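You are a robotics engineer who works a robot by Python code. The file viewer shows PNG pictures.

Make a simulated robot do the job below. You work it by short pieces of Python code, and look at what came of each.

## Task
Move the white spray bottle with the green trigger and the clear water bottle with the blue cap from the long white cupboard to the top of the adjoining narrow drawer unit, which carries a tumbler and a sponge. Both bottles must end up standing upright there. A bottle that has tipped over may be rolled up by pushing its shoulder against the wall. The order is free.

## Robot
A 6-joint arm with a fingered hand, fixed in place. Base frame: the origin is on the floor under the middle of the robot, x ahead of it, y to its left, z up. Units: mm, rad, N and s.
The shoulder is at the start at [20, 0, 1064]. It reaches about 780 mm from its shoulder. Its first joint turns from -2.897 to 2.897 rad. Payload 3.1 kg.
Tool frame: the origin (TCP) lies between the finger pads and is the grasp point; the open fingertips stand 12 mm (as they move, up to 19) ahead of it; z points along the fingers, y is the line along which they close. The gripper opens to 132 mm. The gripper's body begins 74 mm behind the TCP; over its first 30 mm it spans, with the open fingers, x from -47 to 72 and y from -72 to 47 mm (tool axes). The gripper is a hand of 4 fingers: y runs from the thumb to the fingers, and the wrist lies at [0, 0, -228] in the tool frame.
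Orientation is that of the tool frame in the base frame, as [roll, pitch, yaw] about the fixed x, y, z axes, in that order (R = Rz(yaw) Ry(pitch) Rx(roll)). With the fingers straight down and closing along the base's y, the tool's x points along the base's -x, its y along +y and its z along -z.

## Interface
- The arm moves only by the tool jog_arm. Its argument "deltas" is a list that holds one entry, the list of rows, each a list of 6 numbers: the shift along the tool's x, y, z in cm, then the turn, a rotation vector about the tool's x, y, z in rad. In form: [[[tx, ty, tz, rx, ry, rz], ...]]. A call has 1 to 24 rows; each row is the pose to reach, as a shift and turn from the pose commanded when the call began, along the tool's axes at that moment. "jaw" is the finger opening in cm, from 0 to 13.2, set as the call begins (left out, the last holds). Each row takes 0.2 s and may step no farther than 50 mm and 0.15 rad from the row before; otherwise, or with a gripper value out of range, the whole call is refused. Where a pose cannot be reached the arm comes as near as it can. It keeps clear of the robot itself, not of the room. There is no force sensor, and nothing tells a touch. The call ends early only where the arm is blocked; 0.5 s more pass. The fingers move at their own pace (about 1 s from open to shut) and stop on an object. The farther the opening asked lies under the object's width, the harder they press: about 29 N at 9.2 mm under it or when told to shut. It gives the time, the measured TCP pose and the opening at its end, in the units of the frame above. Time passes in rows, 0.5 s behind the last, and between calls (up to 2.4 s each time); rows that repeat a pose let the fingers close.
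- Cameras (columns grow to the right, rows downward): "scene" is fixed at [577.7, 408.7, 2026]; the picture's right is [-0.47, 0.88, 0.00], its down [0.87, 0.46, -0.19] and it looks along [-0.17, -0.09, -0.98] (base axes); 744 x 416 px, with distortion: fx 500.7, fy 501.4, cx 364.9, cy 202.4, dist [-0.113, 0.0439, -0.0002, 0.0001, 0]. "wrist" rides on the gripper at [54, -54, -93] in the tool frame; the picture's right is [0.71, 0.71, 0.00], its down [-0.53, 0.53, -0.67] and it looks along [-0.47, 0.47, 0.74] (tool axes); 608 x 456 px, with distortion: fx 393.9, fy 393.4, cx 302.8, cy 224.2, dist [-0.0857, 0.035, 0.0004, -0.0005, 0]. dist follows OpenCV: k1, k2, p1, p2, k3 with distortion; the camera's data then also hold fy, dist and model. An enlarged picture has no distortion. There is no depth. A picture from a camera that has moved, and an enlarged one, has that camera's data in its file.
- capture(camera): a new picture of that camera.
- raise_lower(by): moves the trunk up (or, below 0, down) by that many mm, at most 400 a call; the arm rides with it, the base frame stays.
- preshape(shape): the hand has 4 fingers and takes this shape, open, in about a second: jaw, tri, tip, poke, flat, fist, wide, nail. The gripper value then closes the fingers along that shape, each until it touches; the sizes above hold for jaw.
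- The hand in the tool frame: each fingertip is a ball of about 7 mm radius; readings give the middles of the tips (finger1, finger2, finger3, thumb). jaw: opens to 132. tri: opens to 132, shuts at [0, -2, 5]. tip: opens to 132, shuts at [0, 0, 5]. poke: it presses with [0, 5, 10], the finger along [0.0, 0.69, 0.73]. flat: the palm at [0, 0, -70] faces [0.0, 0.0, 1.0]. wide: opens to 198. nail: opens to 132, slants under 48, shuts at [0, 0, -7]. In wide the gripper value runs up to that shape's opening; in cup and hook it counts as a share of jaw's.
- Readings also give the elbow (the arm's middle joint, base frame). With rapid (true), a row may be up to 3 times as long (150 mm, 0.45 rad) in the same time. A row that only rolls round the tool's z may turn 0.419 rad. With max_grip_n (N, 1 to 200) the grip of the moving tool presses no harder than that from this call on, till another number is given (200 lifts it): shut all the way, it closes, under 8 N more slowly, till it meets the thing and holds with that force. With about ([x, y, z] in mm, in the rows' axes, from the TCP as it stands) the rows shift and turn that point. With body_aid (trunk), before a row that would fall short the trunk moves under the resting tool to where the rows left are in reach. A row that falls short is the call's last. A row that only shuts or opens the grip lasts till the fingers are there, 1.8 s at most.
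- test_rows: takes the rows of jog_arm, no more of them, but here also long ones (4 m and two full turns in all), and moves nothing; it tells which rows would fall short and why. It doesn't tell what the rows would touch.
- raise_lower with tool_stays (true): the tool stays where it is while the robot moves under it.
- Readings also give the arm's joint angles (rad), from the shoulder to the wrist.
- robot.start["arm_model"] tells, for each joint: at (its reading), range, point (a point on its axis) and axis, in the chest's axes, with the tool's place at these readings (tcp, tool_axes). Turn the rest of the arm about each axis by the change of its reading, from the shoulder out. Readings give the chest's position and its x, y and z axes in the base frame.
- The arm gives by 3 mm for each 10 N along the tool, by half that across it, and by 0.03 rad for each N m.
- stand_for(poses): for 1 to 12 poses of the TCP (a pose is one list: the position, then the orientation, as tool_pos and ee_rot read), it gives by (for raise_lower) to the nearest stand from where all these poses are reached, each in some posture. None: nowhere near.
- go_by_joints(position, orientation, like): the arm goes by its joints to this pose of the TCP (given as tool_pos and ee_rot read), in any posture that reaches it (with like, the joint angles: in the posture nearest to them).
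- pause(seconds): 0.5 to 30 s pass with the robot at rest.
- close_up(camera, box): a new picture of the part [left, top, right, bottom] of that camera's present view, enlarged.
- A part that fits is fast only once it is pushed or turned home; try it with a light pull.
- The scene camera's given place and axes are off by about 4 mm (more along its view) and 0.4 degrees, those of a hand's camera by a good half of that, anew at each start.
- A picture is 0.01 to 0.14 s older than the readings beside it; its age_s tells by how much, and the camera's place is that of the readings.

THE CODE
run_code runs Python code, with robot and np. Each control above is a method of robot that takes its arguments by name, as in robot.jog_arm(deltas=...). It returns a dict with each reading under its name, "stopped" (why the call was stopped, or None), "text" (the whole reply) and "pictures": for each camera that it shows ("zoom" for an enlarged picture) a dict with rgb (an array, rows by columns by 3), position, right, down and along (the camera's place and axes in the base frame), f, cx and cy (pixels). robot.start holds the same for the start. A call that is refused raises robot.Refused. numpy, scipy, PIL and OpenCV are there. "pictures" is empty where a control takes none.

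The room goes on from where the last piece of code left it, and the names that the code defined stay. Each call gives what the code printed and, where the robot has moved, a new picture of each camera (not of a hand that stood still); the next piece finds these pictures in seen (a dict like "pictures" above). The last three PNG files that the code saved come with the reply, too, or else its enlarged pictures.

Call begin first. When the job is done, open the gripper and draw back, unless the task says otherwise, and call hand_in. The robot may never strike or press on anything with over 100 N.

Request:
begin()

```text
The code runs in /workdir/runs/start0.
time_s: 0.0
tool_pos: [332.3, 11.4, 1245.8]
ee_rot: [3.141, 0.002, -3.141]
gripper_width: 131.9
shape: jaw
fingertips: [[71.9, 0.6, 4.4], [-0.5, 71.7, 5.3], [-71.6, -0.3, 5.4], [-0.2, -72.7, 4.7]]
joint angles: [-0.033, 0.175, 0.0, 0.953, 0.0, 2.011, -1.538]
elbow: [101.4, 5.6, 1330.8]
trunk travel left (down, up): [-188.0, 197.0]
chest position: [2.5, 1.2, 1063.9]
chest axes: [[1.0, -0.0002, -0.0008], [0.0002, 1.0, -0.0008], [0.0008, 0.0008, 1.0]]
at 0 s; pictures: scene, wrist
```

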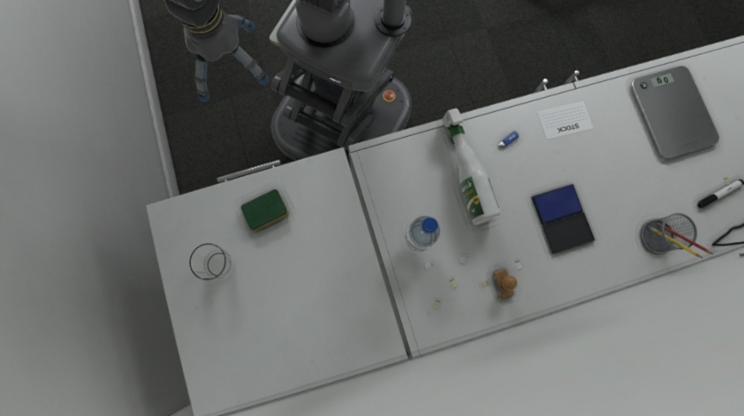

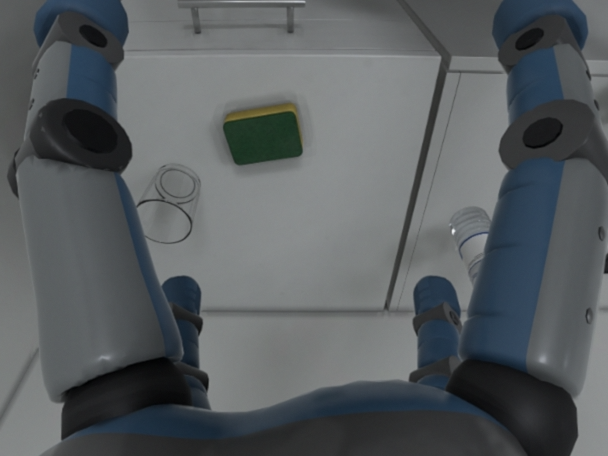

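```python
import json
for k,v in robot.start.items():
    if k not in ('pictures',): print(k, v)
for c,p in robot.start['pictures'].items():
    print(c,{k:v for k,v in p.items() if k!='rgb'})
r=robot.close_up(camera='scene',box=[380,90,560,320])
print({k:v for k,v in r['pictures']['zoom'].items() if k!='rgb'})
r=robot.close_up(camera='scene',box=[140,130,440,416])
```

```text
stopped None
text time_s: 0.0
tool_pos: [332.3, 11.4, 1245.8]
ee_rot: [3.141, 0.002, -3.141]
gripper_width: 131.9
shape: jaw
fingertips: [[71.9, 0.6, 4.4], [-0.5, 71.7, 5.3], [-71.6, -0.3, 5.4], [-0.2, -72.7, 4.7]]
joint angles: [-0.033, 0.175, 0.0, 0.953, 0.0, 2.011, -1.538]
elbow: [101.4, 5.6, 1330.8]
trunk travel left (down, up): [-188.0, 197.0]
chest position: [2.5, 1.2, 1063.9]
chest axes: [[1.0, -0.0002, -0.0008], [0.0002, 1.0, -0.0008], [0.0008, 0.0008, 1.0]]
time_s 0.0
tool_pos [332.3, 11.4, 1245.8]
ee_rot [3.141, 0.002, -3.141]
gripper_width 131.9
shape jaw
fingertips [[71.9, 0.6, 4.4], [-0.5, 71.7, 5.3], [-71.6, -0.3, 5.4], [-0.2, -72.7, 4.7]]
joint angles [-0.033, 0.175, 0.0, 0.953, 0.0, 2.011, -1.538]
elbow [101.4, 5.6, 1330.8]
trunk travel left (down, up) [-188.0, 197.0]
chest position [2.5, 1.2, 1063.9]
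chest axes [[1.0, -0.0002, -0.0008], [0.0002, 1.0, -0.0008], [0.0008, 0.0008, 1.0]]
arm_model {'at': [-0.03368, 0.17506, 0.0, 0.95347, 0.0, 2.00992, -1.53711], 'range': [[-2.86234, 2.86234], [-1.46608, 2.05949], [0.0, 0.0], [0.03491, 2.56563], [-2.86234, 2.86234], [-2.00713, 2.00713], [-3.00197, 3.00197]], 'point': [[19.3, -0.7, -150.4], [19.1, -0.8, 0.7], [33.4, -0.4, 81.9], [99.8, 1.7, 265.4], [163.5, 3.8, 332.9], [329.5, 9.3, 411.7], [329.7, 9.4, 341.7]], 'axis': [[0.0008, 0.0008, -1.0], [-0.0336, 0.9994, 0.0007], [0.0, 0.0, 0.0], [-0.0336, 0.9994, 0.0007], [0.9029, 0.03, 0.4287], [-0.0336, 0.9994, 0.0007], [0.0039, 0.0008, -1.0]], 'slides': [False, False, False, False, False, False, False], 'tcp': [330.4, 9.5, 183.8], 'tool_axes': [[-1.0, 0.0002, -0.0039], [0.0002, 1.0, 0.0008], [0.0039, 0.0008, -1.0]]}
scene {'position': array([ 577.7,  408.7, 2026. ]), 'right': array([-0.4695,  0.8829,  0.    ]), 'down': array([ 0.8673,  0.4612, -0.1875]), 'along': array([-0.1656, -0.088 , -0.9823]), 'f': 500.7, 'cx': 364.9, 'cy': 202.4, 'fy': 501.4, 'dist': array([-1.13e-01,  4.39e-02, -2.00e-04,  1.00e-04,  0.00e+00]), 'model': 'radial', 'age_s': 0.028}
wrist {'position': array([ 278.7,  -42.4, 1339.7]), 'right': array([-0.7078,  0.7064, -0.0016]), 'down': array([0.5246, 0.5272, 0.6684]), 'along': array([ 0.473 ,  0.4723, -0.7438]), 'f': 393.9, 'cx': 302.8, 'cy': 224.2, 'fy': 393.4, 'dist': array([-0.0857,  0.035 ,  0.0004, -0.0005,  0.    ]), 'model': 'radial', 'age_s': 0.035}
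{'position': array([ 577.7,  408.7, 2026. ]), 'right': array([-0.4695,  0.8829,  0.    ]), 'down': array([ 0.8673,  0.4612, -0.1875]), 'along': array([-0.1656, -0.088 , -0.9823]), 'f': 888.7, 'cx': 181.4, 'cy': 203.5, 'age_s': 0.028}
at 0 s; pictures: 002_zoom.png, 003_zoom.png
```

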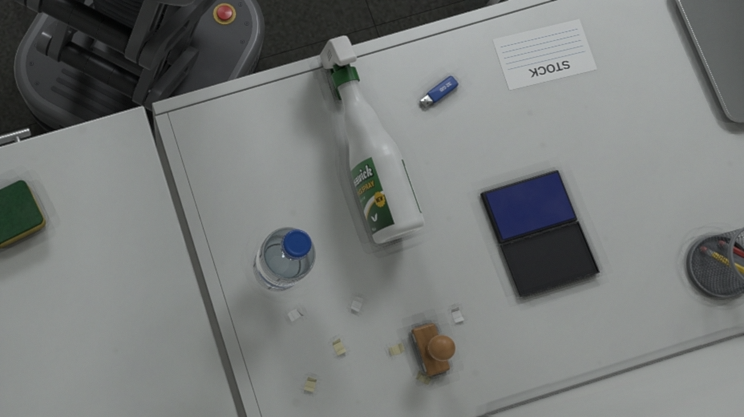

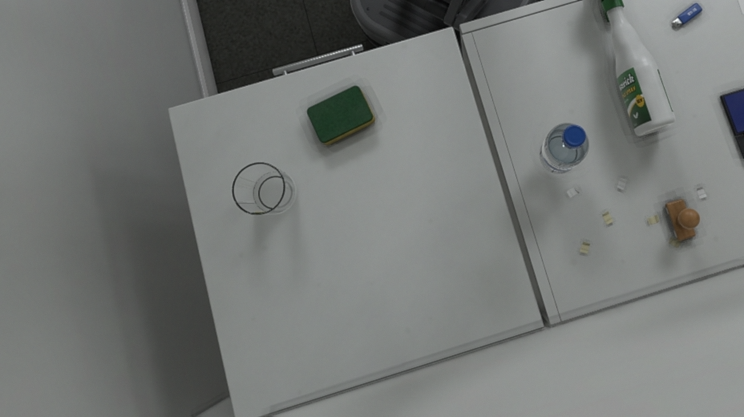

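```python
r=robot.close_up(camera='scene',box=[400,100,540,240]); z1=r['pictures']['zoom']
r=robot.close_up(camera='scene',box=[420,100,500,170]); z2=r['pictures']['zoom']
r=robot.close_up(camera='scene',box=[380,200,480,270]); z3=r['pictures']['zoom']
for z in (z1,z2,z3): print({k:v for k,v in z.items() if k!='rgb'}, z['rgb'].shape)
```

```text
{'position': array([ 577.7,  408.7, 2026. ]), 'right': array([-0.4695,  0.8829,  0.    ]), 'down': array([ 0.8673,  0.4612, -0.1875]), 'along': array([-0.1656, -0.088 , -0.9823]), 'f': 1467.2, 'cx': 59.2, 'cy': 305.0, 'age_s': 0.028} (417, 744, 3)
{'position': array([ 577.7,  408.7, 2026. ]), 'right': array([-0.4695,  0.8829,  0.    ]), 'down': array([ 0.8673,  0.4612, -0.1875]), 'along': array([-0.1656, -0.088 , -0.9823]), 'f': 2934.4, 'cx': -190.5, 'cy': 606.6, 'age_s': 0.028} (417, 744, 3)
{'position': array([ 577.7,  408.7, 2026. ]), 'right': array([-0.4695,  0.8829,  0.    ]), 'down': array([ 0.8673,  0.4612, -0.1875]), 'along': array([-0.1656, -0.088 , -0.9823]), 'f': 2964.0, 'cx': -16.1, 'cy': 14.1, 'age_s': 0.028} (417, 744, 3)
at 0 s; pictures: 004_zoom.png, 005_zoom.png, 006_zoom.png
```

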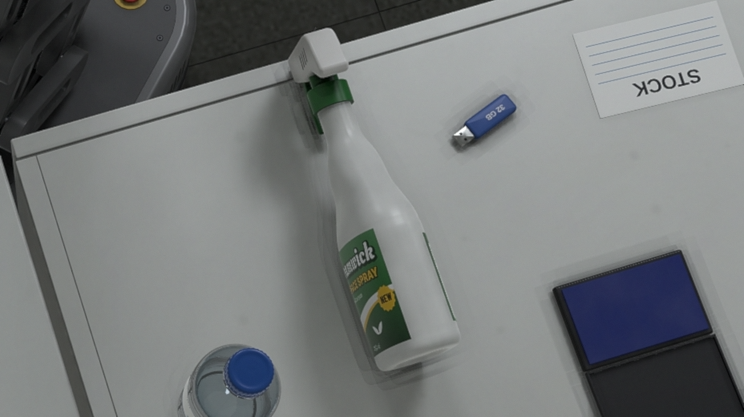

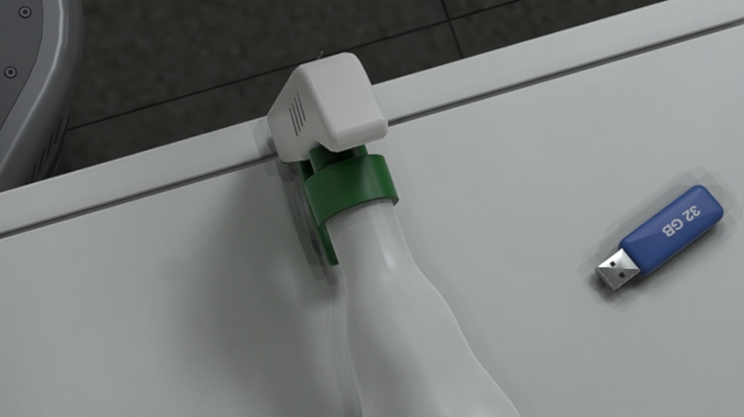

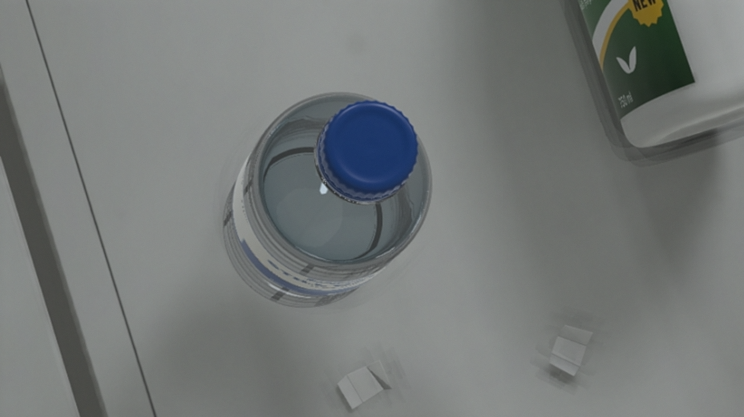

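```python
import cv2
from scipy.spatial.transform import Rotation as Rot
from PIL import Image
np.set_printoptions(precision=3,suppress=True,linewidth=160)
def ray(p,u,v):
    K=np.array([[p['f'],0,p['cx']],[0,p.get('fy',p['f']),p['cy']],[0,0,1.]])
    d=np.array(p.get('dist',np.zeros(5)),float)
    x,y=cv2.undistortPointsIter(np.array([[[u,v]]],float),K,d,None,None,(3,100,1e-9))[0,0]
    w=x*np.array(p['right'])+y*np.array(p['down'])+np.array(p['along'])
    return np.array(p['position'],float),w/np.linalg.norm(w)
def onz(p,u,v,z):
    o,w=ray(p,u,v); return o+w*(z-o[2])/w[2]
def tri(*obs):
    A=np.zeros((3,3));b=np.zeros(3);rs=[]
    for p,u,v in obs:
        o,w=ray(p,u,v);M=np.eye(3)-np.outer(w,w);A+=M;b+=M@o;rs.append((o,M))
    X=np.linalg.solve(A,b)
    return X,np.array([np.linalg.norm(M@(X-o)) for o,M in rs])
def proj(p,X):
    X=np.atleast_2d(np.array(X,float))-np.array(p['position'])
    x=X@np.array(p['right']);y=X@np.array(p['down']);z=X@np.array(p['along'])
    x=x/z;y=y/z;d=np.array(p.get('dist',np.zeros(5)),float);r2=x*x+y*y
    s=1+d[0]*r2+d[1]*r2**2+d[4]*r2**3
    xd=x*s+2*d[2]*x*y+d[3]*(r2+2*x*x);yd=y*s+d[2]*(r2+2*y*y)+2*d[3]*x*y
    return np.stack([p['f']*xd+p['cx'],p.get('fy',p['f'])*yd+p['cy']],1)
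S0=robot.start['pictures']['scene'];W0=robot.start['pictures']['wrist']
print(tri((S0,344,147),(W0,441,56)))
print(tri((S0,408,358),(W0,386,310)))
print(tri((S0,264.5,209.5),(W0,263,137)))
print(tri((S0,208,261),(W0,164,221)))
print(tri((S0,217,264),(W0,177,183)))
```

```text
(array([276.452, 193.313, 842.817]), array([3.65, 3.65]))
(array([646.202, 563.881, 846.354]), array([7.136, 7.136]))
(array([506.897, 105.638, 867.947]), array([2.528, 2.528]))
(array([669.079,  71.704, 936.933]), array([3.397, 3.397]))
(array([671.454,  68.087, 849.22 ]), array([4.707, 4.707]))
at 0 s; pictures: none, as the robot has not moved
```

```python
H=845
for n,(u,v,z) in dict(dFL=(146,205,H),dFR=(344,147,H),dBR=(408,358,H),dBL=(193,414,H),cFL=(349,146,H),cFR=(743,38,H),cBL=(412,358,H),cBR=(743,249,H),
   wb_base=(420,236,H),sp_base=(486,218,H+35),sp_head=(453,113,H+40),usb=(508,140,H),stamp=(505,285,H),pad1=(532,197,H),pad2=(553,254,H),sponge=(264.5,209.5,H+28),tumb=(217,264,H)).items():
    print(n,onz(S0,u,v,z))
am=robot.start['arm_model']
print(am)
```

```text
dFL [ 636.162 -167.545  845.   ]
dFR [280.537 192.598 845.   ]
dBR [652.39  560.354 845.   ]
dBL [998.197 186.696 845.   ]
cFL [272.527 202.235 845.   ]
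cFR [-511.388 1002.159  845.   ]
cBL [648.125 568.488 845.   ]
cBR [  40.495 1190.64   845.   ]
wb_base [388.801 456.546 845.   ]
sp_base [284.602 572.691 880.   ]
sp_head [ 91.194 391.411 885.   ]
usb [ 72.257 543.021 845.   ]
stamp [398.338 687.001 845.   ]
pad1 [175.707 656.023 845.   ]
pad2 [278.114 759.432 845.   ]
sponge [509.014 105.174 873.   ]
tumb [674.594  62.832 845.   ]
{'at': [-0.03368, 0.17506, 0.0, 0.95347, 0.0, 2.00992, -1.53711], 'range': [[-2.86234, 2.86234], [-1.46608, 2.05949], [0.0, 0.0], [0.03491, 2.56563], [-2.86234, 2.86234], [-2.00713, 2.00713], [-3.00197, 3.00197]], 'point': [[19.3, -0.7, -150.4], [19.1, -0.8, 0.7], [33.4, -0.4, 81.9], [99.8, 1.7, 265.4], [163.5, 3.8, 332.9], [329.5, 9.3, 411.7], [329.7, 9.4, 341.7]], 'axis': [[0.0008, 0.0008, -1.0], [-0.0336, 0.9994, 0.0007], [0.0, 0.0, 0.0], [-0.0336, 0.9994, 0.0007], [0.9029, 0.03, 0.4287], [-0.0336, 0.9994, 0.0007], [0.0039, 0.0008, -1.0]], 'slides': [False, False, False, False, False, False, False], 'tcp': [330.4, 9.5, 183.8], 'tool_axes': [[-1.0, 0.0002, -0.0039], [0.0002, 1.0, 0.0008], [0.0039, 0.0008, -1.0]]}
at 0 s; pictures: none, as the robot has not moved
```

```python
ang=np.radians(44.6)
EV=np.array([np.cos(ang),np.sin(ang),0]);EU=np.array([-np.sin(ang),np.cos(ang),0]);EZ=np.array([0,0,1.])
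O=np.array([280.,193,0])
def W(u,v,z): return O+u*EU+v*EV+z*EZ
def UV(X): X=np.array(X,float)-O; return np.array([X@EU,X@EV,X[2]])
def Rm(rpy): return Rot.from_euler('xyz',rpy).as_matrix()
def rpy(R): return Rot.from_matrix(R).as_euler('xyz')
AT=np.array(am['at']);RG=np.array(am['range']);PT=np.array(am['point']);AX=np.array(am['axis'])
TCP0=np.array(am['tcp']);TA=np.array(am['tool_axes']).T
u_,s_,vt_=np.linalg.svd(TA);TA=u_@vt_
def fk(q,chest):
    R=np.eye(3);t=np.zeros(3);pts=[]
    for i in range(7):
        pts.append(R@PT[i]+t+chest)
        if i==2: continue
        Ri=Rot.from_rotvec(AX[i]/np.linalg.norm(AX[i])*(q[i]-AT[i])).as_matrix()
        t=t+R@(PT[i]-Ri@PT[i]);R=R@Ri
    return R@TCP0+t+chest,R@TA,np.array(pts)
from scipy.optimize import least_squares
IDX=[0,1,3,4,5,6]
def ik(p,R,chest,q0):
    def full(x): q=np.zeros(7);q[IDX]=x;return q
    def f(x):
        pp,RR,_=fk(full(x),chest);return np.r_[pp-p,200*Rot.from_matrix(RR@R.T).as_rotvec()]
    lo,hi=RG[IDX,0]-0.005,RG[IDX,1]+0.005
    s=least_squares(f,np.clip(np.array(q0)[IDX],lo+1e-4,hi-1e-4),bounds=(lo,hi))
    return full(s.x),np.linalg.norm(s.fun)
st=dict(robot.start)
def upd(r,show=True):
    global st
    for k,v in r.items(): st[k]=v
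    if show:
        print('t',r['time_s'],'stopped',r['stopped'],'uvz',UV(r['tool_pos']),'pos',r['tool_pos'],'rot',r['ee_rot'],'w',r['gripper_width'],'q',r['joint angles'],'chest z',r['chest position'][2])
    return r
def cur(): return np.array(st['tool_pos'],float),Rm(st['ee_rot'])
def mkR(z,c):
    "tool z along z; camera diagonal (x-y)/sqrt2 towards c"
    z=np.array(z,float);z/=np.linalg.norm(z);c=np.array(c,float);c=c-z*(c@z);c/=np.linalg.norm(c)
    e=np.cross(z,c) # (x+y)/sqrt2
    return np.stack([(c+e)/2**.5,(e-c)/2**.5,z],1)
def rows_to(p0,R0,wps,step=30,astep=0.1):
    rows=[];pa,Ra=p0,R0
    for pb,Rb in wps:
        rv=Rot.from_matrix(Ra.T@Rb).as_rotvec()
        n=max(1,int(np.ceil(max(np.linalg.norm(pb-pa)/step,np.linalg.norm(rv)/astep))))
        for i in range(1,n+1):
            s=i/n;p=pa+(pb-pa)*s;R=Ra@Rot.from_rotvec(rv*s).as_matrix();rows.append((p,R))
        pa,Ra=pb,Rb
    return rows
def rel(p0,R0,poses): return [list(map(float,np.r_[R0.T@(p-p0)/10,Rot.from_matrix(R0.T@R).as_rotvec()])) for p,R in poses]
CMD=[*cur()]
def sync(): CMD[0],CMD[1]=cur()
def move(wps,step=30,astep=0.1,show=True,**kw):
    poses=rows_to(CMD[0],CMD[1],wps,step,astep)
    while poses:
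        ch,poses=poses[:24],poses[24:]
        r=upd(robot.jog_arm(deltas=[rel(CMD[0],CMD[1],ch)],**kw),show and not poses)
        kw.pop('jaw',None)
        if r['stopped']:
            print('STOPPED',r['text']);sync();return r
        CMD[0],CMD[1]=ch[-1]
    p,R=cur()
    if show: print('  err',p-CMD[0],Rot.from_matrix(R@CMD[1].T).as_rotvec())
    return r
def sim(wps,step=30,astep=0.1,chest=None,q=None,start=None,every=3):
    q=np.array(st['joint angles']) if q is None else np.array(q);chest=np.array(st['chest position']) if chest is None else np.array(chest)
    s=start or CMD
    ps=rows_to(s[0],s[1],wps,step,astep)
    for i,(p,R) in enumerate(ps):
        q,e=ik(p,R,chest,q)
        if i%every==0 or i==len(ps)-1 or e>1:
            pts=fk(q,chest)[2];print(i,UV(p).round(),q.round(2),'e',round(e,1),'elb',UV(pts[3]).round(),'wr',UV(pts[5]).round())
    return q
print(fk(st['joint angles'],np.array(st['chest position']))[:2],cur())
print(mkR(-EZ,-EV))
print(UV([20,0,1064]),UV(st['tool_pos']))
sim([(W(150,60,1230),mkR(-EZ,-EV))])
```

```text
(array([ 332.688,   10.481, 1247.826]), array([[-1.   , -0.   ,  0.003],
       [-0.   ,  1.   ,  0.001],
       [-0.003,  0.001, -1.   ]])) (array([ 332.3,   11.4, 1245.8]), array([[-1.   , -0.001,  0.002],
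       [-0.001,  1.   ,  0.001],
       [-0.002,  0.001, -1.   ]]))
[[-1.     0.007 -0.   ]
 [ 0.007  1.    -0.   ]
 [ 0.     0.    -1.   ]]
[  45.139 -320.642 1064.   ] [-166.027  -90.272 1245.8  ]
0 [-140.  -78. 1244.] [-0.13  0.13  0.    1.02 -0.    1.98 -1.44] e 0.0 elb [   2. -264. 1333.] wr [-139.  -78. 1472.]
3 [ -61.  -40. 1241.] [-0.42  0.1   0.    1.08 -0.    1.96 -1.15] e 0.0 elb [  23. -263. 1335.] wr [ -61.  -40. 1468.]
6 [  18.   -3. 1237.] [-0.7   0.18  0.    1.   -0.    1.97 -0.87] e 0.0 elb [  38. -238. 1329.] wr [  18.   -3. 1464.]
9 [  97.   35. 1233.] [-0.93  0.35  0.    0.77  0.    2.01 -0.64] e 2.6 elb [  63. -194. 1311.] wr [  97.   32. 1459.]
10 [ 124.   47. 1231.] [-0.99  0.41  0.    0.69  0.    2.01 -0.57] e 7.2 elb [  74. -182. 1303.] wr [ 122.   39. 1455.]
11 [ 150.   60. 1230.] [-1.05  0.47  0.    0.61  0.    2.01 -0.51] e 12.9 elb [  86. -170. 1294.] wr [ 146.   45. 1451.]
at 0 s; pictures: none, as the robot has not moved
```

```python
Rd=mkR(-EZ,-EV)
wps=[(W(50,-40,1200),Rd),(W(270,-40,1100),Rd)]
sim(wps)
r=move(wps,step=40)
```

```text
0 [-139.  -84. 1240.] [-0.12  0.1   0.    1.09 -0.    1.96 -1.45] e 0.0 elb [   7. -272. 1335.] wr [-139.  -84. 1468.]
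3 [ -58.  -65. 1223.] [-0.4  -0.03  0.    1.31 -0.    1.86 -1.17] e 0.0 elb [  35. -296. 1340.] wr [ -58.  -65. 1451.]
6 [  23.  -46. 1206.] [-0.7  -0.06  0.    1.4  -0.    1.79 -0.86] e 0.0 elb [  43. -302. 1341.] wr [  23.  -46. 1434.]
9 [  99.  -40. 1178.] [-0.97 -0.05  0.    1.5   0.    1.69 -0.59] e 0.0 elb [  48. -300. 1341.] wr [  99.  -40. 1406.]
12 [ 172.  -40. 1144.] [-1.21  0.01  0.    1.56  0.    1.57 -0.36] e 0.0 elb [  60. -286. 1339.] wr [ 172.  -40. 1372.]
15 [ 246.  -40. 1111.] [-1.4   0.14  0.    1.53  0.    1.47 -0.16] e 0.0 elb [  86. -261. 1332.] wr [ 246.  -40. 1339.]
16 [ 270.  -40. 1100.] [-1.46  0.2   0.    1.5   0.    1.45 -0.11] e 0.0 elb [  99. -252. 1327.] wr [ 270.  -40. 1328.]
t 3.2 stopped None uvz [ 270.258  -41.203 1099.7  ] pos [60.9, 356.5, 1099.7] rot [-3.141, 0.002, 3.131] w 131.9 q [-1.459, 0.192, 0.0, 1.496, -0.002, 1.454, -0.103] chest z 1063.3
  err [-1.038 -0.661 -0.3  ] [-0.001 -0.002 -0.004]
at 3 s; pictures: scene, wrist
```

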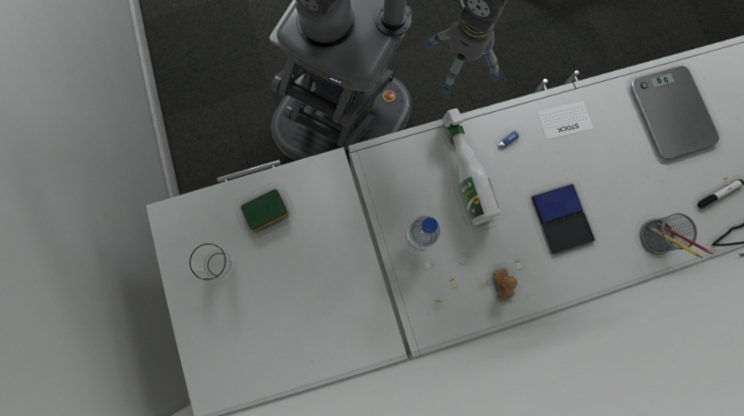

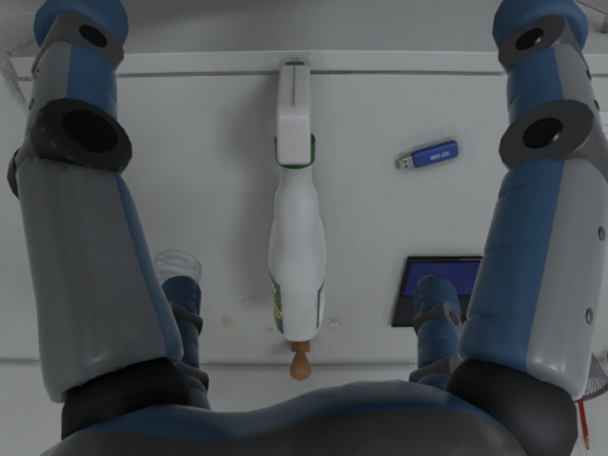

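```python
WA=seen['wrist']
zA=robot.close_up(camera='wrist',box=[170,40,440,390])['pictures']['zoom']
zA2=robot.close_up(camera='wrist',box=[220,50,380,200])['pictures']['zoom']
zA3=robot.close_up(camera='wrist',box=[220,220,380,370])['pictures']['zoom']
def lookR(along,up_hint):
    "tool orientation so that the wrist camera looks along 'along', with tool z leaning toward up_hint"
    a=np.array(along,float);a/=np.linalg.norm(a);h=np.array(up_hint,float);h=h-a*(h@a);h/=np.linalg.norm(h)
    z=0.744*a+0.668*h; c=-0.668*a+0.744*h
    return mkR(z,c)
def lookpose(cam,target,hint=-EZ):
    R=lookR(np.array(target)-np.array(cam),hint)
    return np.array(cam)-R@np.array([54,-54,-93.]),R
P=lookpose(W(560,60,1100),W(270,150,890))
print(UV(P[0]),P[1])
sim([P])
```

```text
[ 468.45    88.412 1027.252] [[-0.273  0.94   0.205]
 [ 0.948  0.299 -0.109]
 [-0.164  0.164 -0.973]]
0 [ 285.  -30. 1094.] [-1.48  0.26  0.    1.43 -0.02  1.45  0.02] e 0.0 elb [ 112. -241. 1321.] wr [ 288.  -33. 1322.]
3 [ 331.   -0. 1078.] [-1.55  0.48  0.    1.17 -0.08  1.5   0.38] e 0.0 elb [ 155. -208. 1292.] wr [ 344.  -12. 1305.]
6 [ 377.   29. 1061.] [-1.6   0.8   0.    0.69 -0.13  1.68  0.7 ] e 0.0 elb [ 207. -170. 1231.] wr [ 402.   12. 1287.]
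7 [ 392.   39. 1055.] [-1.61  1.05  0.    0.25 -0.15  1.88  0.78] e 1.9 elb [ 234. -149. 1173.] wr [ 419.   19. 1280.]
8 [ 407.   49. 1050.] [-1.62  1.06  0.    0.25 -0.17  1.84  0.89] e 13.6 elb [ 238. -150. 1168.] wr [ 427.   17. 1271.]
9 [ 423.   59. 1044.] [-1.64  1.08  0.    0.25 -0.18  1.79  1.  ] e 25.6 elb [ 241. -151. 1164.] wr [ 433.   15. 1262.]
10 [ 438.   69. 1038.] [-1.65  1.1   0.    0.25 -0.19  1.75  1.1 ] e 37.9 elb [ 244. -152. 1159.] wr [ 439.   13. 1253.]
11 [ 453.   79. 1033.] [-1.65  1.12  0.    0.25 -0.2   1.7   1.21] e 50.5 elb [ 247. -153. 1155.] wr [ 444.   12. 1244.]
12 [ 468.   88. 1027.] [-1.66  1.13  0.    0.25 -0.21  1.65  1.31] e 63.2 elb [ 249. -153. 1150.] wr [ 449.   11. 1236.]
at 3 s; pictures: 009_zoom.png, 010_zoom.png, 011_zoom.png
```

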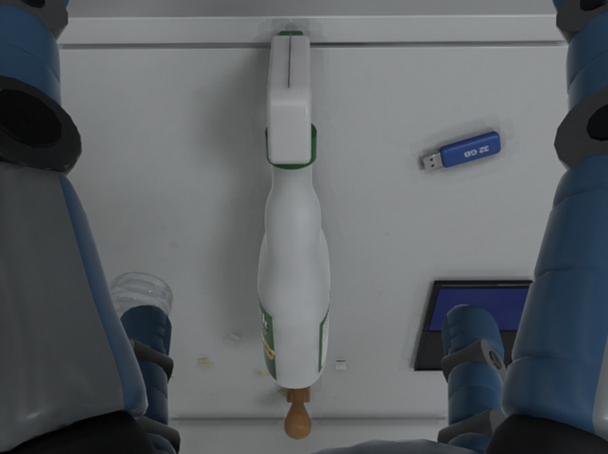

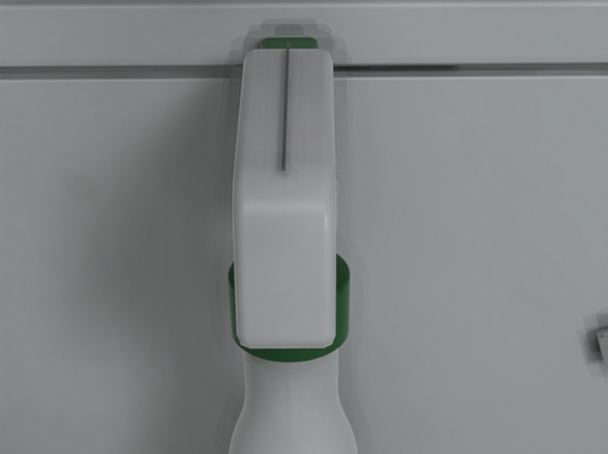

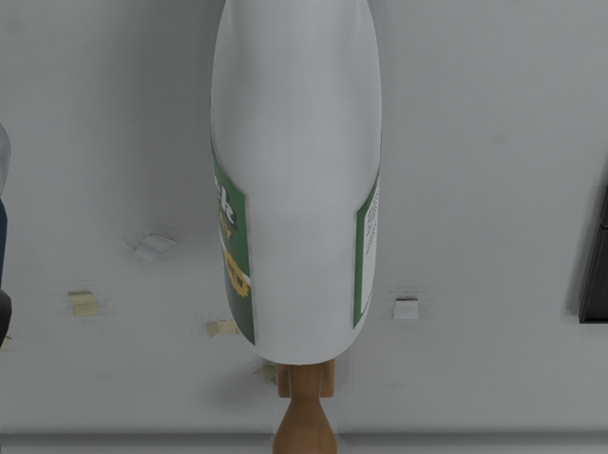

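```python
P=lookpose(W(-20,60,1070),W(270,140,890))
print(UV(P[0]),P[1])
wps=[(W(150,20,1100),P[1]),P]
sim(wps)
r=move(wps,step=40)
```

```text
[  76.822   86.709 1003.719] [[-0.288 -0.947 -0.144]
 [-0.935  0.245  0.258]
 [-0.209  0.209 -0.955]]
0 [ 261.  -36. 1100.] [-1.43  0.17  0.    1.53  0.    1.42 -0.23] e 0.0 elb [  94. -257. 1329.] wr [ 258.  -40. 1328.]
3 [ 236.  -23. 1100.] [-1.33  0.1   0.    1.62  0.03  1.33 -0.61] e 0.0 elb [  77. -269. 1334.] wr [ 220.  -37. 1327.]
6 [ 210.  -10. 1100.] [-1.21  0.05  0.    1.69  0.09  1.27 -1.02] e 0.0 elb [  66. -277. 1337.] wr [ 180.  -30. 1325.]
9 [ 184.    3. 1100.] [-1.08  0.03  0.    1.72  0.17  1.24 -1.45] e 0.0 elb [  58. -279. 1337.] wr [ 139.  -19. 1322.]
12 [ 159.   16. 1100.] [-0.94  0.06  0.    1.7   0.26  1.26 -1.89] e 0.0 elb [  54. -272. 1336.] wr [  98.   -4. 1319.]
15 [ 121.   47. 1061.] [-0.81  0.18  0.    1.7   0.31  1.19 -2.16] e 0.0 elb [  48. -239. 1329.] wr [  56.   29. 1279.]
18 [  77.   87. 1004.] [-0.69  0.38  0.    1.64  0.33  1.09 -2.32] e 0.0 elb [  34. -189. 1307.] wr [  12.   69. 1221.]
t 8.0 stopped None uvz [  76.331   85.666 1004.9  ] pos [287.4, 307.5, 1004.9] rot [2.929, 0.213, -1.87] w 131.9 q [-0.693, 0.365, 0.0, 1.648, 0.332, 1.093, -2.32] chest z 1063.3
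  err [-0.399 -1.082  1.181] [ 0.002 -0.003 -0.001]
at 8 s; pictures: scene, wrist
```

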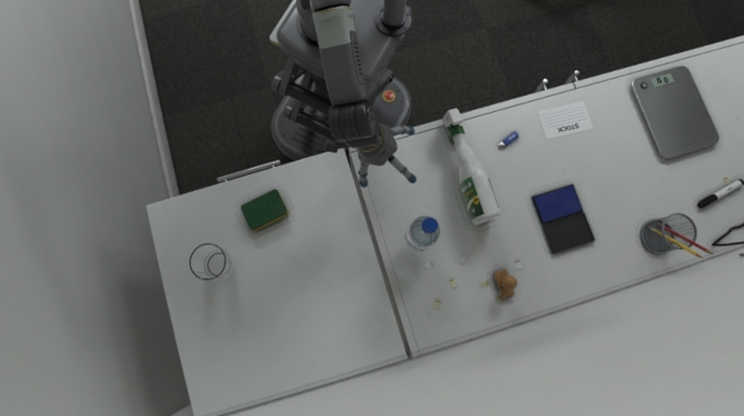

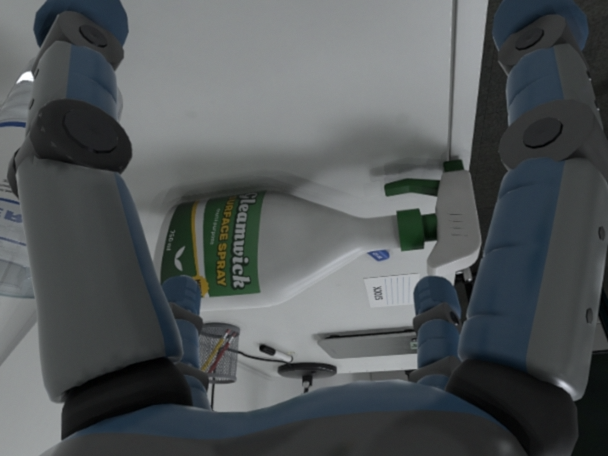

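```python
WB=seen['wrist']
zB=robot.close_up(camera='wrist',box=[150,120,490,340])['pictures']['zoom']
zB2=robot.close_up(camera='wrist',box=[350,140,500,290])['pictures']['zoom']
zB3=robot.close_up(camera='wrist',box=[150,170,330,330])['pictures']['zoom']
```

```text
at 8 s; pictures: 014_zoom.png, 015_zoom.png, 016_zoom.png
```

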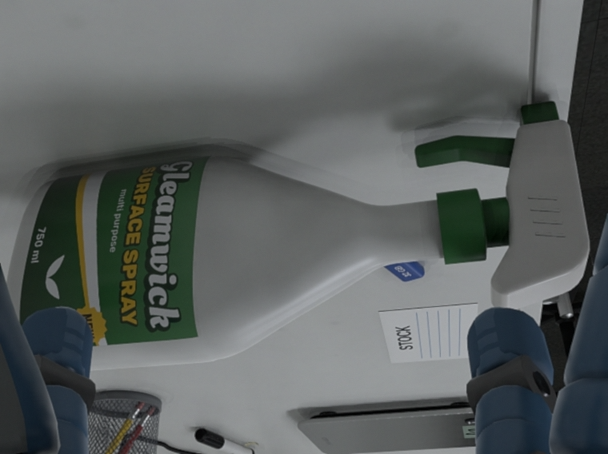

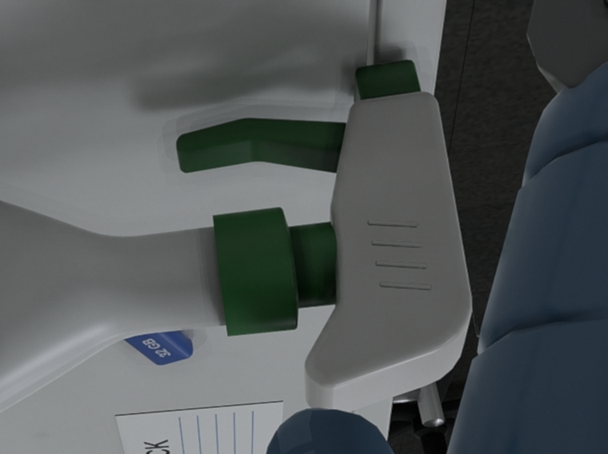

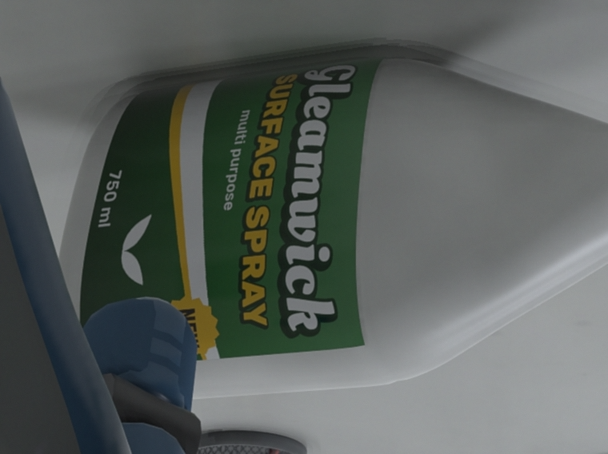

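```python
def T(*o):
    X,e=tri(*o); return UV(X).round(1),e.round(1)
def onu(p,x,y,u):
    o,w=ray(p,x,y);t=(u-UV(o)[0])/(w@EU);return UV(o+t*w).round(1)
def onv(p,x,y,v):
    o,w=ray(p,x,y);t=(v-UV(o)[1])/(w@EV);return UV(o+t*w).round(1)
print('label top corner near shoulder',T((zB3,364,346),(zA3,246,194)),T((zB3,364,346),(zA3,246,194),(z1,374,229)))
print('label top corner near base',T((z1,411,338),(zA3,255,345)))
print('nozzle',T((zB2,414,62),(zA2,262,39)))
print('head tail',T((zB2,335,408),(zA2,238,345)))
print('usb',T((z2,600,268),(zA,421,157)), T((z2,715,200),(zA,499,141)))
for n,(x,y) in dict(basebot=(38,176),shbot=(215,156),shbot2=(255,163),neckbot=(375,206),necktop=(385,262),shtop=(230,357),top=(100,369),colb=(438,192),colt=(443,264),col2b=(479,188),col2t=(487,260),headtop=(588,250),tail=(495,305),nozzle=(540,102),basemid=(8,290),trig=(416,155)).items():
    print(n,onu(zB,x,y,268))
for n,(p,x,y,z) in dict(L=(zA3,210,120,895),R=(zA3,381,120,895),Lb=(zA3,232,320,915),Rb=(zA3,366,320,915),cl=(zA2,229,275,905),cr=(zA2,350,275,905)).items(): print(n,UV(onz(p,x,y,z)))
```

```text
label top corner near shoulder (array([249.5, 168.2, 961.5]), array([0.5, 0.5])) (array([248.9, 174.1, 957.9]), array([6.4, 0.4, 6.6]))
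label top corner near base (array([247.2, 265.8, 953.1]), array([1.3, 1.3]))
nozzle (array([255.7,  -0.2, 860.9]), array([1.2, 1.2]))
head tail (array([252.7,  36.7, 960.5]), array([0.2, 0.2]))
usb (array([366.7, 104.5, 849.2]), array([0.5, 0.5])) (array([424.5,  89.9, 848.8]), array([1.9, 1.9]))
basebot [268.  282.5 842.3]
shbot [268.  171.7 849.1]
shbot2 [268.  148.7 858.1]
neckbot [268.   87.4 895.1]
necktop [268.   85.1 925.9]
shtop [268.  159.  964.6]
top [268.  224.6 964.5]
colb [268.   57.1 892.3]
colt [268.   59.5 930.4]
col2b [268.   38.3 893.3]
col2t [268.   40.5 931. ]
headtop [268.   -1.1 931.9]
tail [268.   40.5 952.5]
nozzle [268.    2.8 848.9]
basemid [268.  286.  915.5]
trig [268.   65.1 869. ]
L [231.501 207.283 895.   ]
R [295.288 207.309 895.   ]
Lb [235.866 308.113 915.   ]
Rb [291.84  308.077 915.   ]
cl [246.888  50.05  905.   ]
cr [280.738  50.104 905.   ]
at 8 s; pictures: none, as the robot has not moved
```

```python
def hdir(az): a=np.radians(az); return EV*np.cos(a)+EU*np.sin(a)
def sideR(az,tilt,c=EZ):
    t=np.radians(tilt); return mkR(hdir(az)*np.cos(t)-EZ*np.sin(t),c)
def allik(p,R,cz=1064,n=14):
    rng=np.random.default_rng(0);out=[]
    ch=np.array([2.5,1.2,cz])
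    for i in range(n):
        q0=np.array([-0.8,0.6,0,1.4,rng.uniform(-2.8,2.8),rng.uniform(-2,2),rng.uniform(-3,3)])
        q,e=ik(p,R,ch,q0)
        if e<0.5 and not any(np.abs(q-o).max()<0.02 for o in out): out.append(q)
    return out
for name,p,R in [('wpick',W(111,263,960),sideR(az,15)) for az in (-15,0,25)]+[('wplace',W(-250,310,960),sideR(az,15)) for az in (-45,-10)]+[('splace',W(-100,200,930),sideR(az,15)) for az in (-35,0)]+[('spick',W(263,205,905),sideR(0,75,-EV))]:
    for cz in (1064,1200):
        print(name,UV(p),(UV(O+R[:,2])).round(2),cz,[q.round(2) for q in allik(p,R,cz,8)])
```

```text
wpick [111. 263. 960.] [-0.25  0.93 -0.26] 1064 [array([-1.1 ,  0.8 ,  0.  ,  1.8 , -2.37,  0.88, -1.17]), array([-1.1 ,  0.8 ,  0.  ,  1.8 ,  0.77, -0.88,  1.97])]
wpick [111. 263. 960.] [-0.25  0.93 -0.26] 1200 [array([-1.1 ,  1.22,  0.  ,  1.59,  0.67, -1.04,  2.15]), array([-1.1 ,  1.22,  0.  ,  1.59, -2.47,  1.04, -1.  ])]
wpick [111. 263. 960.] [-0.    0.97 -0.26] 1064 [array([-0.96,  0.75,  0.  ,  1.9 ,  0.24, -0.83,  2.24])]
wpick [111. 263. 960.] [-0.    0.97 -0.26] 1200 [array([-0.96,  1.19,  0.  ,  1.7 ,  0.2 , -1.06,  2.3 ])]
wpick [111. 263. 960.] [ 0.41  0.88 -0.26] 1064 [array([-0.71,  0.79,  0.  ,  1.83, -0.66, -0.86,  2.68]), array([-0.71,  0.79,  0.  ,  1.83,  2.48,  0.86, -0.46])]
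wpick [111. 263. 960.] [ 0.41  0.88 -0.26] 1200 [array([-0.71,  1.21,  0.  ,  1.62, -0.57, -1.04,  2.53]), array([-0.71,  1.21,  0.  ,  1.62,  2.57,  1.04, -0.61])]
wplace [-250.  310.  960.] [-0.68  0.68 -0.26] 1064 [array([-0.49,  1.1 ,  0.  ,  1.14, -2.17,  0.6 , -1.52]), array([-0.49,  1.1 ,  0.  ,  1.14,  0.97, -0.6 ,  1.62])]
wplace [-250.  310.  960.] [-0.68  0.68 -0.26] 1200 [array([-0.49,  1.51,  0.  ,  0.83, -2.29,  0.66, -1.38]), array([-0.49,  1.51,  0.  ,  0.83,  0.85, -0.66,  1.76])]
wplace [-250.  310.  960.] [-0.17  0.95 -0.26] 1064 [array([-0.22,  1.07,  0.  ,  1.2 , -0.76, -0.55,  2.93]), array([-0.22,  1.07,  0.  ,  1.2 ,  2.38,  0.55, -0.21])]
wplace [-250.  310.  960.] [-0.17  0.95 -0.26] 1200 [array([-0.22,  1.47,  0.  ,  0.92, -0.64, -0.64,  2.79]), array([-0.22,  1.47,  0.  ,  0.92,  2.5 ,  0.64, -0.35])]
splace [-100.  200.  930.] [-0.55  0.79 -0.26] 1064 [array([-0.73,  0.79,  0.  ,  2.02,  0.64, -1.03,  2.15]), array([-0.73,  0.79,  0.  ,  2.02, -2.5 ,  1.03, -0.99])]
splace [-100.  200.  930.] [-0.55  0.79 -0.26] 1200 [array([-0.73,  1.26,  0.  ,  1.76,  0.58, -1.2 ,  2.28]), array([-0.73,  1.26,  0.  ,  1.76, -2.56,  1.2 , -0.86])]
splace [-100.  200.  930.] [-0.    0.97 -0.26] 1064 [array([-0.33,  0.78,  0.  ,  2.05, -0.51, -1.03,  2.51]), array([-0.33,  0.78,  0.  ,  2.05,  2.63,  1.03, -0.63])]
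splace [-100.  200.  930.] [-0.    0.97 -0.26] 1200 [array([-0.33,  1.25,  0.  ,  1.79, -0.46, -1.22,  2.4 ]), array([-0.33,  1.25,  0.  ,  1.79,  2.68,  1.22, -0.74])]
spick [263. 205. 905.] [ 0.    0.26 -0.97] 1064 [array([-1.22,  1.  ,  0.  ,  0.93, -0.13,  0.99, -0.29])]
spick [263. 205. 905.] [ 0.    0.26 -0.97] 1200 [array([-1.22,  1.27,  0.  ,  0.9 , -0.16,  0.74, -0.24])]
at 8 s; pictures: none, as the robot has not moved
```

```python
P=lookpose(W(111,-120,1100),W(111,263,950))
print(UV(P[0]),P[1])
wps=[(W(90,20,1050),CMD[1]),P]
sim(wps)
r=move(wps,step=40,astep=0.14)
WC=r['pictures']['wrist'] if 'wrist' in r['pictures'] else robot.capture(camera='wrist')['pictures']['wrist']
zC=robot.close_up(camera='wrist',box=[200,100,410,370])['pictures']['zoom']
```

```text
[ 111.      -9.994 1051.217] [[-0.946 -0.047  0.32 ]
 [ 0.06   0.947  0.315]
 [-0.318  0.318 -0.893]]
0 [  81.   64. 1019.] [-0.7   0.28  0.    1.72  0.33  1.11 -2.31] e 0.0 elb [  37. -212. 1319.] wr [  16.   47. 1237.]
3 [  92.   18. 1050.] [-0.72  0.05  0.    1.9   0.33  1.11 -2.19] e 0.0 elb [  42. -271. 1336.] wr [  27.   -8. 1267.]
6 [  96.   11. 1050.] [-0.75 -0.05  0.    2.03  0.33  0.97 -1.91] e 0.0 elb [  45. -300. 1340.] wr [  37.  -39. 1265.]
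9 [ 101.    5. 1051.] [-0.81 -0.15  0.    2.14  0.27  0.84 -1.56] e 0.0 elb [  45. -327. 1341.] wr [  54.  -66. 1262.]
12 [ 105.   -1. 1051.] [-0.91 -0.22  0.    2.22  0.12  0.74 -1.1 ] e 0.0 elb [  42. -348. 1339.] wr [  76.  -90. 1259.]
15 [ 110.   -8. 1051.] [-1.04 -0.27  0.    2.27 -0.12  0.7  -0.54] e 0.0 elb [  35. -359. 1338.] wr [ 102. -108. 1256.]
16 [ 111.  -10. 1051.] [-1.09 -0.27  0.    2.28 -0.21  0.7  -0.35] e 0.0 elb [  33. -360. 1338.] wr [ 111. -112. 1255.]
t 11.5 stopped None uvz [ 110.447  -11.024 1051.1  ] pos [194.6, 263.9, 1051.1] rot [2.802, 0.329, 3.077] w 131.9 q [-1.091, -0.283, 0.0, 2.281, -0.222, 0.705, -0.335] chest z 1063.3
  err [-0.345 -1.117 -0.117] [-0.002 -0.006 -0.002]
at 12 s; pictures: scene, wrist, 019_zoom.png
```

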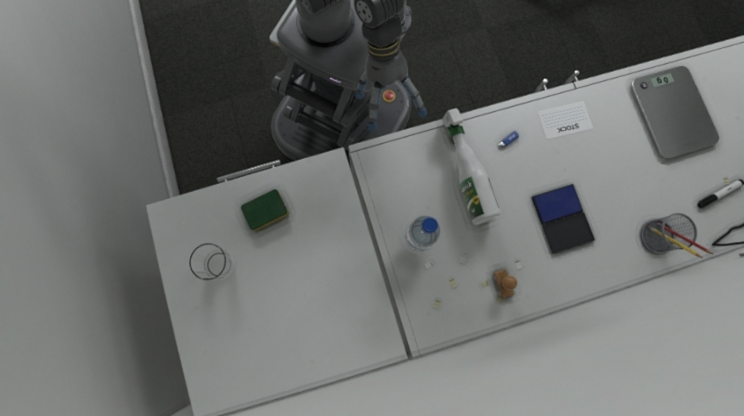

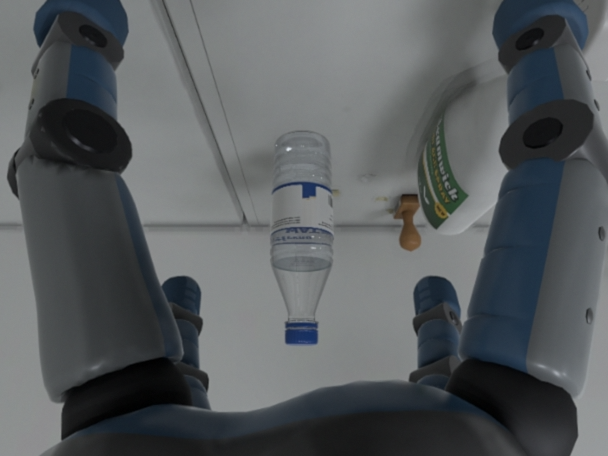

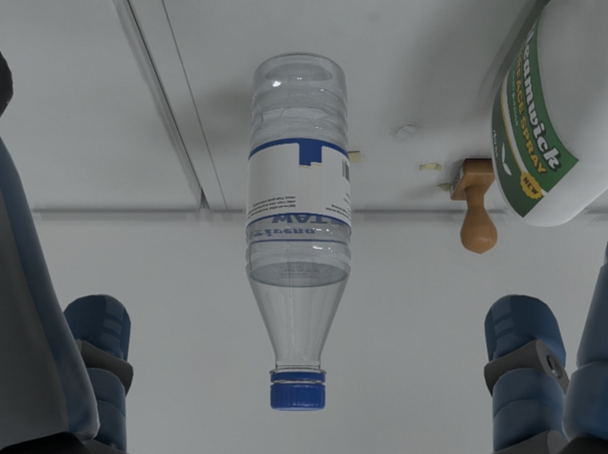

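```python
print('cap top',T((zC,298,408),(z3,372,146)))
for n,(x,y) in dict(capL=(271,400),capR=(325,400),shL=(246,266),shR=(351,266),mL=(247,190),mR=(351,190),bL=(253,80),bR=(346,80)).items(): print(n,onv(zC,x,y,265))
print('base front',UV(onz(zC,299,53,848)))
print('wall/top', UV(onz(zC,330,211,848)), UV(onz(zC,100,211,848)))
print('drawer BR',T((zC,201,208),(S0,407,357),(W0,386,310)))
print('scrap',T((zC,405,131),(z3,570,352)))
print(UV(onz(z3,298,235,848)))
```

```text
cap top (array([ 107.4,  266.6, 1071.1]), array([2.2, 2.2]))
capL [  94.2  265.  1067.2]
capR [ 125.   265.  1067.1]
shL [ 77.3 265.  987.9]
shR [141.8 265.  987.8]
mL [ 76.2 265.  937.3]
mR [143.1 265.  937.1]
bL [ 77.7 265.  855.2]
bR [141.7 265.  855.1]
base front [109.444 243.469 848.   ]
wall/top [141.634 535.571 848.   ] [-107.28   536.913  848.   ]
drawer BR (array([  5.3, 517.3, 850.8]), array([1.1, 7.4, 7.8]))
scrap (array([192.9, 344.7, 851.9]), array([1.3, 1.3]))
[103.303 269.691 848.   ]
at 12 s; pictures: none, as the robot has not moved
```

```python
SH=UV([21.6,0.4,1064]);print(SH)
WBu,WBv=109.,269.
azW=np.degrees(np.arctan2(WBu-SH[0],WBv-SH[1]));print(azW)
def along(az,u,v,back,z): return W(u,v,z)-hdir(az)*back
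def rollR(R,a): return R@Rot.from_rotvec([0,0,a]).as_matrix()
Ra=sideR(azW,63,-EZ)
pa=along(azW,WBu,WBv,230,1050)
wps=[(pa,Ra),(pa,rollR(Ra,np.pi/2)),(pa,sideR(azW,63)),(along(azW,WBu,WBv,140,1010),sideR(azW,30)),(along(azW,WBu,WBv,120,980),sideR(azW,6))]
q=sim(wps,step=40,astep=0.14)
def test(wps,**kw):
    poses=rows_to(CMD[0],CMD[1],wps,150,0.6)
    r=robot.test_rows(deltas=[rel(CMD[0],CMD[1],poses)],**kw);print(r['text'])
test(wps)
```

```text
[  44.3   -319.222 1064.   ]
6.276858155519129
0 [  97.   15. 1051.] [-0.98 -0.2   0.    2.21 -0.1   0.66 -0.58] e 0.0 elb [  41. -341. 1340.] wr [  92.  -88. 1254.]
3 [  84.   40. 1050.] [-0.88 -0.12  0.    2.14  0.    0.65 -0.53] e 0.0 elb [  46. -319. 1341.] wr [  73.  -62. 1253.]
6 [  84.   40. 1050.] [-0.88 -0.12  0.    2.14  0.    0.65 -0.14] e 0.0 elb [  46. -319. 1341.] wr [  73.  -62. 1253.]
9 [  84.   40. 1050.] [-0.88 -0.12  0.    2.14  0.    0.65  0.25] e 0.0 elb [  46. -319. 1341.] wr [  73.  -62. 1253.]
12 [  84.   40. 1050.] [-0.88 -0.12  0.    2.14  0.    0.65  0.65] e 0.0 elb [  46. -319. 1341.] wr [  73.  -62. 1253.]
15 [  84.   40. 1050.] [-0.88 -0.12  0.    2.14  0.    0.65  1.04] e 0.0 elb [  46. -319. 1341.] wr [  73.  -62. 1253.]
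18 [  84.   40. 1050.] [-0.88 -0.12  0.    2.14  0.    0.65  1.43] e 0.0 elb [  46. -319. 1341.] wr [  72.  -62. 1253.]
21 [  84.   40. 1050.] [-0.88 -0.12  0.    2.14  0.    0.65  1.82] e 0.0 elb [  46. -319. 1341.] wr [  72.  -62. 1253.]
24 [  84.   40. 1050.] [-0.88 -0.12  0.    2.14  0.    0.65  2.22] e 0.0 elb [  46. -319. 1341.] wr [  72.  -62. 1253.]
27 [  88.   76. 1034.] [-0.88 -0.07  0.    2.28  0.02  0.24  2.34] e 0.0 elb [  47. -307. 1340.] wr [  72.  -70. 1208.]
30 [  94.  130. 1010.] [-0.88  0.16  0.    2.39 -0.01 -0.46  2.36] e 0.0 elb [  54. -244. 1330.] wr [  72.  -66. 1124.]
33 [ 96. 150. 980.] [-0.88  0.61  0.    2.43 -0.01 -1.37  2.36] e 0.0 elb [  65. -136. 1270.] wr [  71.  -76. 1004.]
every row is in reach
fingertips at the last pose, as now bent (base frame): [[365.0, 341.0, 1031.0], [358.0, 333.0, 930.0], [279.0, 397.0, 930.0], [285.0, 406.0, 1032.0]]
at 12 s; pictures: scene, wrist
```

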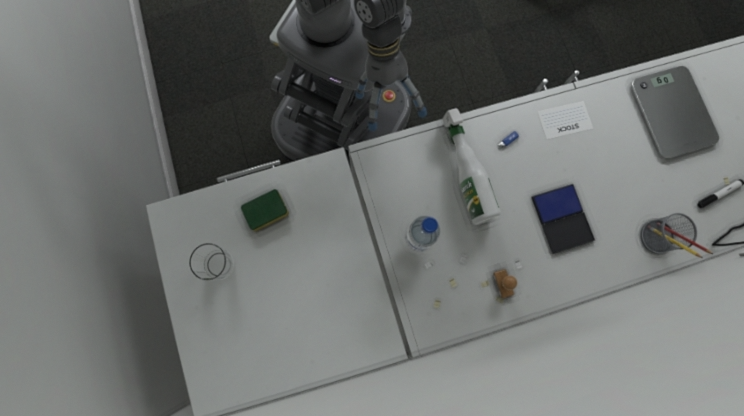

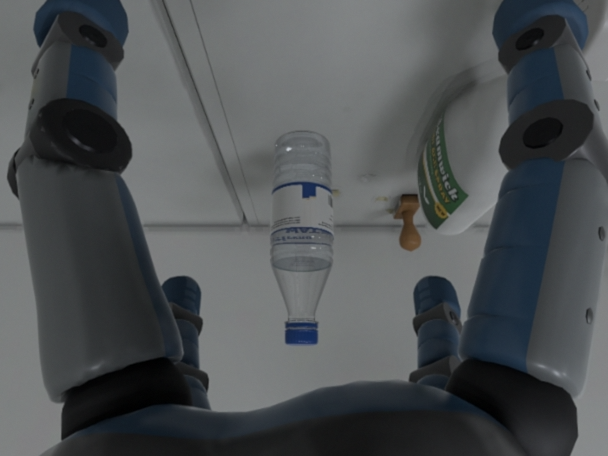

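```python
r=move(wps,step=40,astep=0.14)
zH=robot.close_up(camera='scene',box=[350,110,470,260])['pictures']['zoom']
```

```text
t 20.0 stopped None uvz [ 95.648 148.253 981.6  ] pos [318.4, 365.2, 981.6] rot [-1.721, -0.777, -0.577] w 132.0 q [-0.881, 0.599, 0.0, 2.44, -0.005, -1.363, 2.36] chest z 1063.3
  err [-0.882 -1.195  1.6  ] [ 0.     0.003 -0.   ]
at 20 s; pictures: scene, wrist, 025_zoom.png
```

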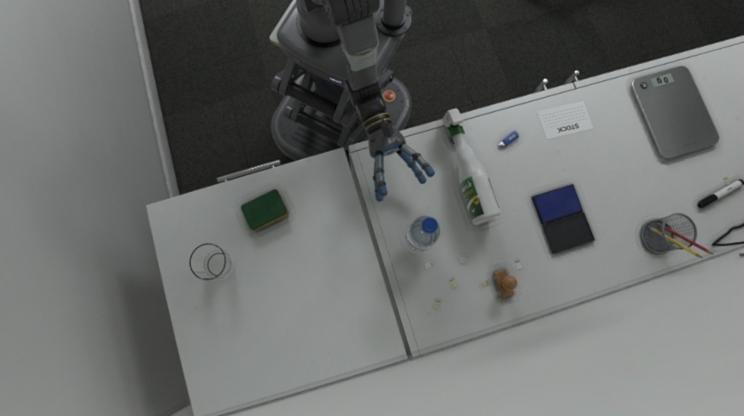

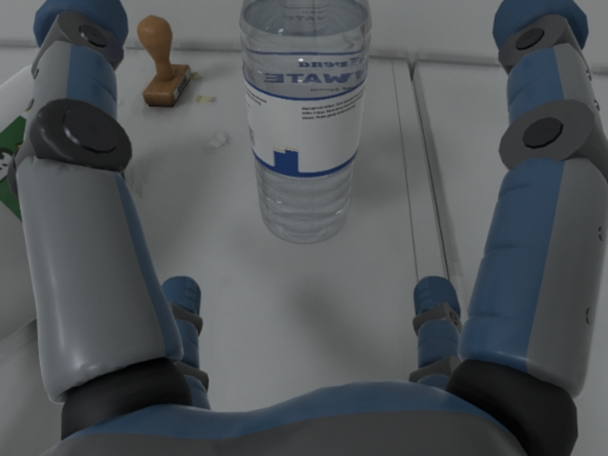

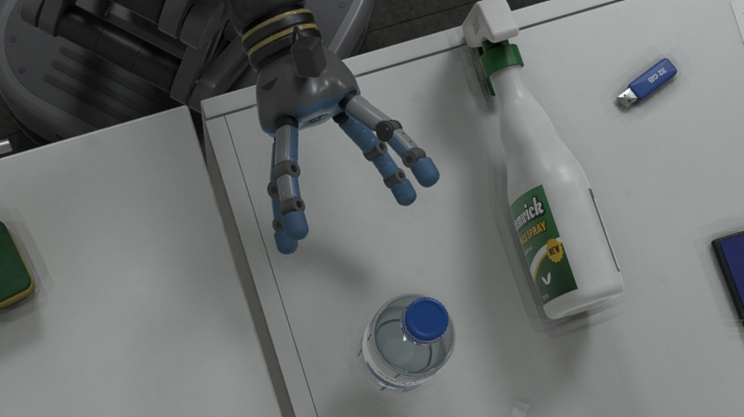

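```python
WD=seen['wrist']
zD=robot.close_up(camera='wrist',box=[200,60,410,260])['pictures']['zoom']
def hold(n=5,**kw): return upd(robot.jog_arm(deltas=[[[0,0,0,0,0,0]]*n],**kw))
r=hold(3,jaw=8.6);print(r['fingertips'])
zH2=robot.close_up(camera='scene',box=[355,125,455,205])['pictures']['zoom']
```

```text
t 22.1 stopped None uvz [ 95.578 148.324 981.7  ] pos [318.5, 365.2, 981.7] rot [-1.721, -0.777, -0.577] w 86.5 q [-0.881, 0.599, 0.0, 2.44, -0.005, -1.363, 2.36] chest z 1063.3
[[49.8, 0.9, 5.3], [0.1, 50.4, 5.9], [-50.3, 0.7, 5.9], [0.3, -49.6, 5.7]]
at 22 s; pictures: scene, wrist, 027_zoom.png, 029_zoom.png
```

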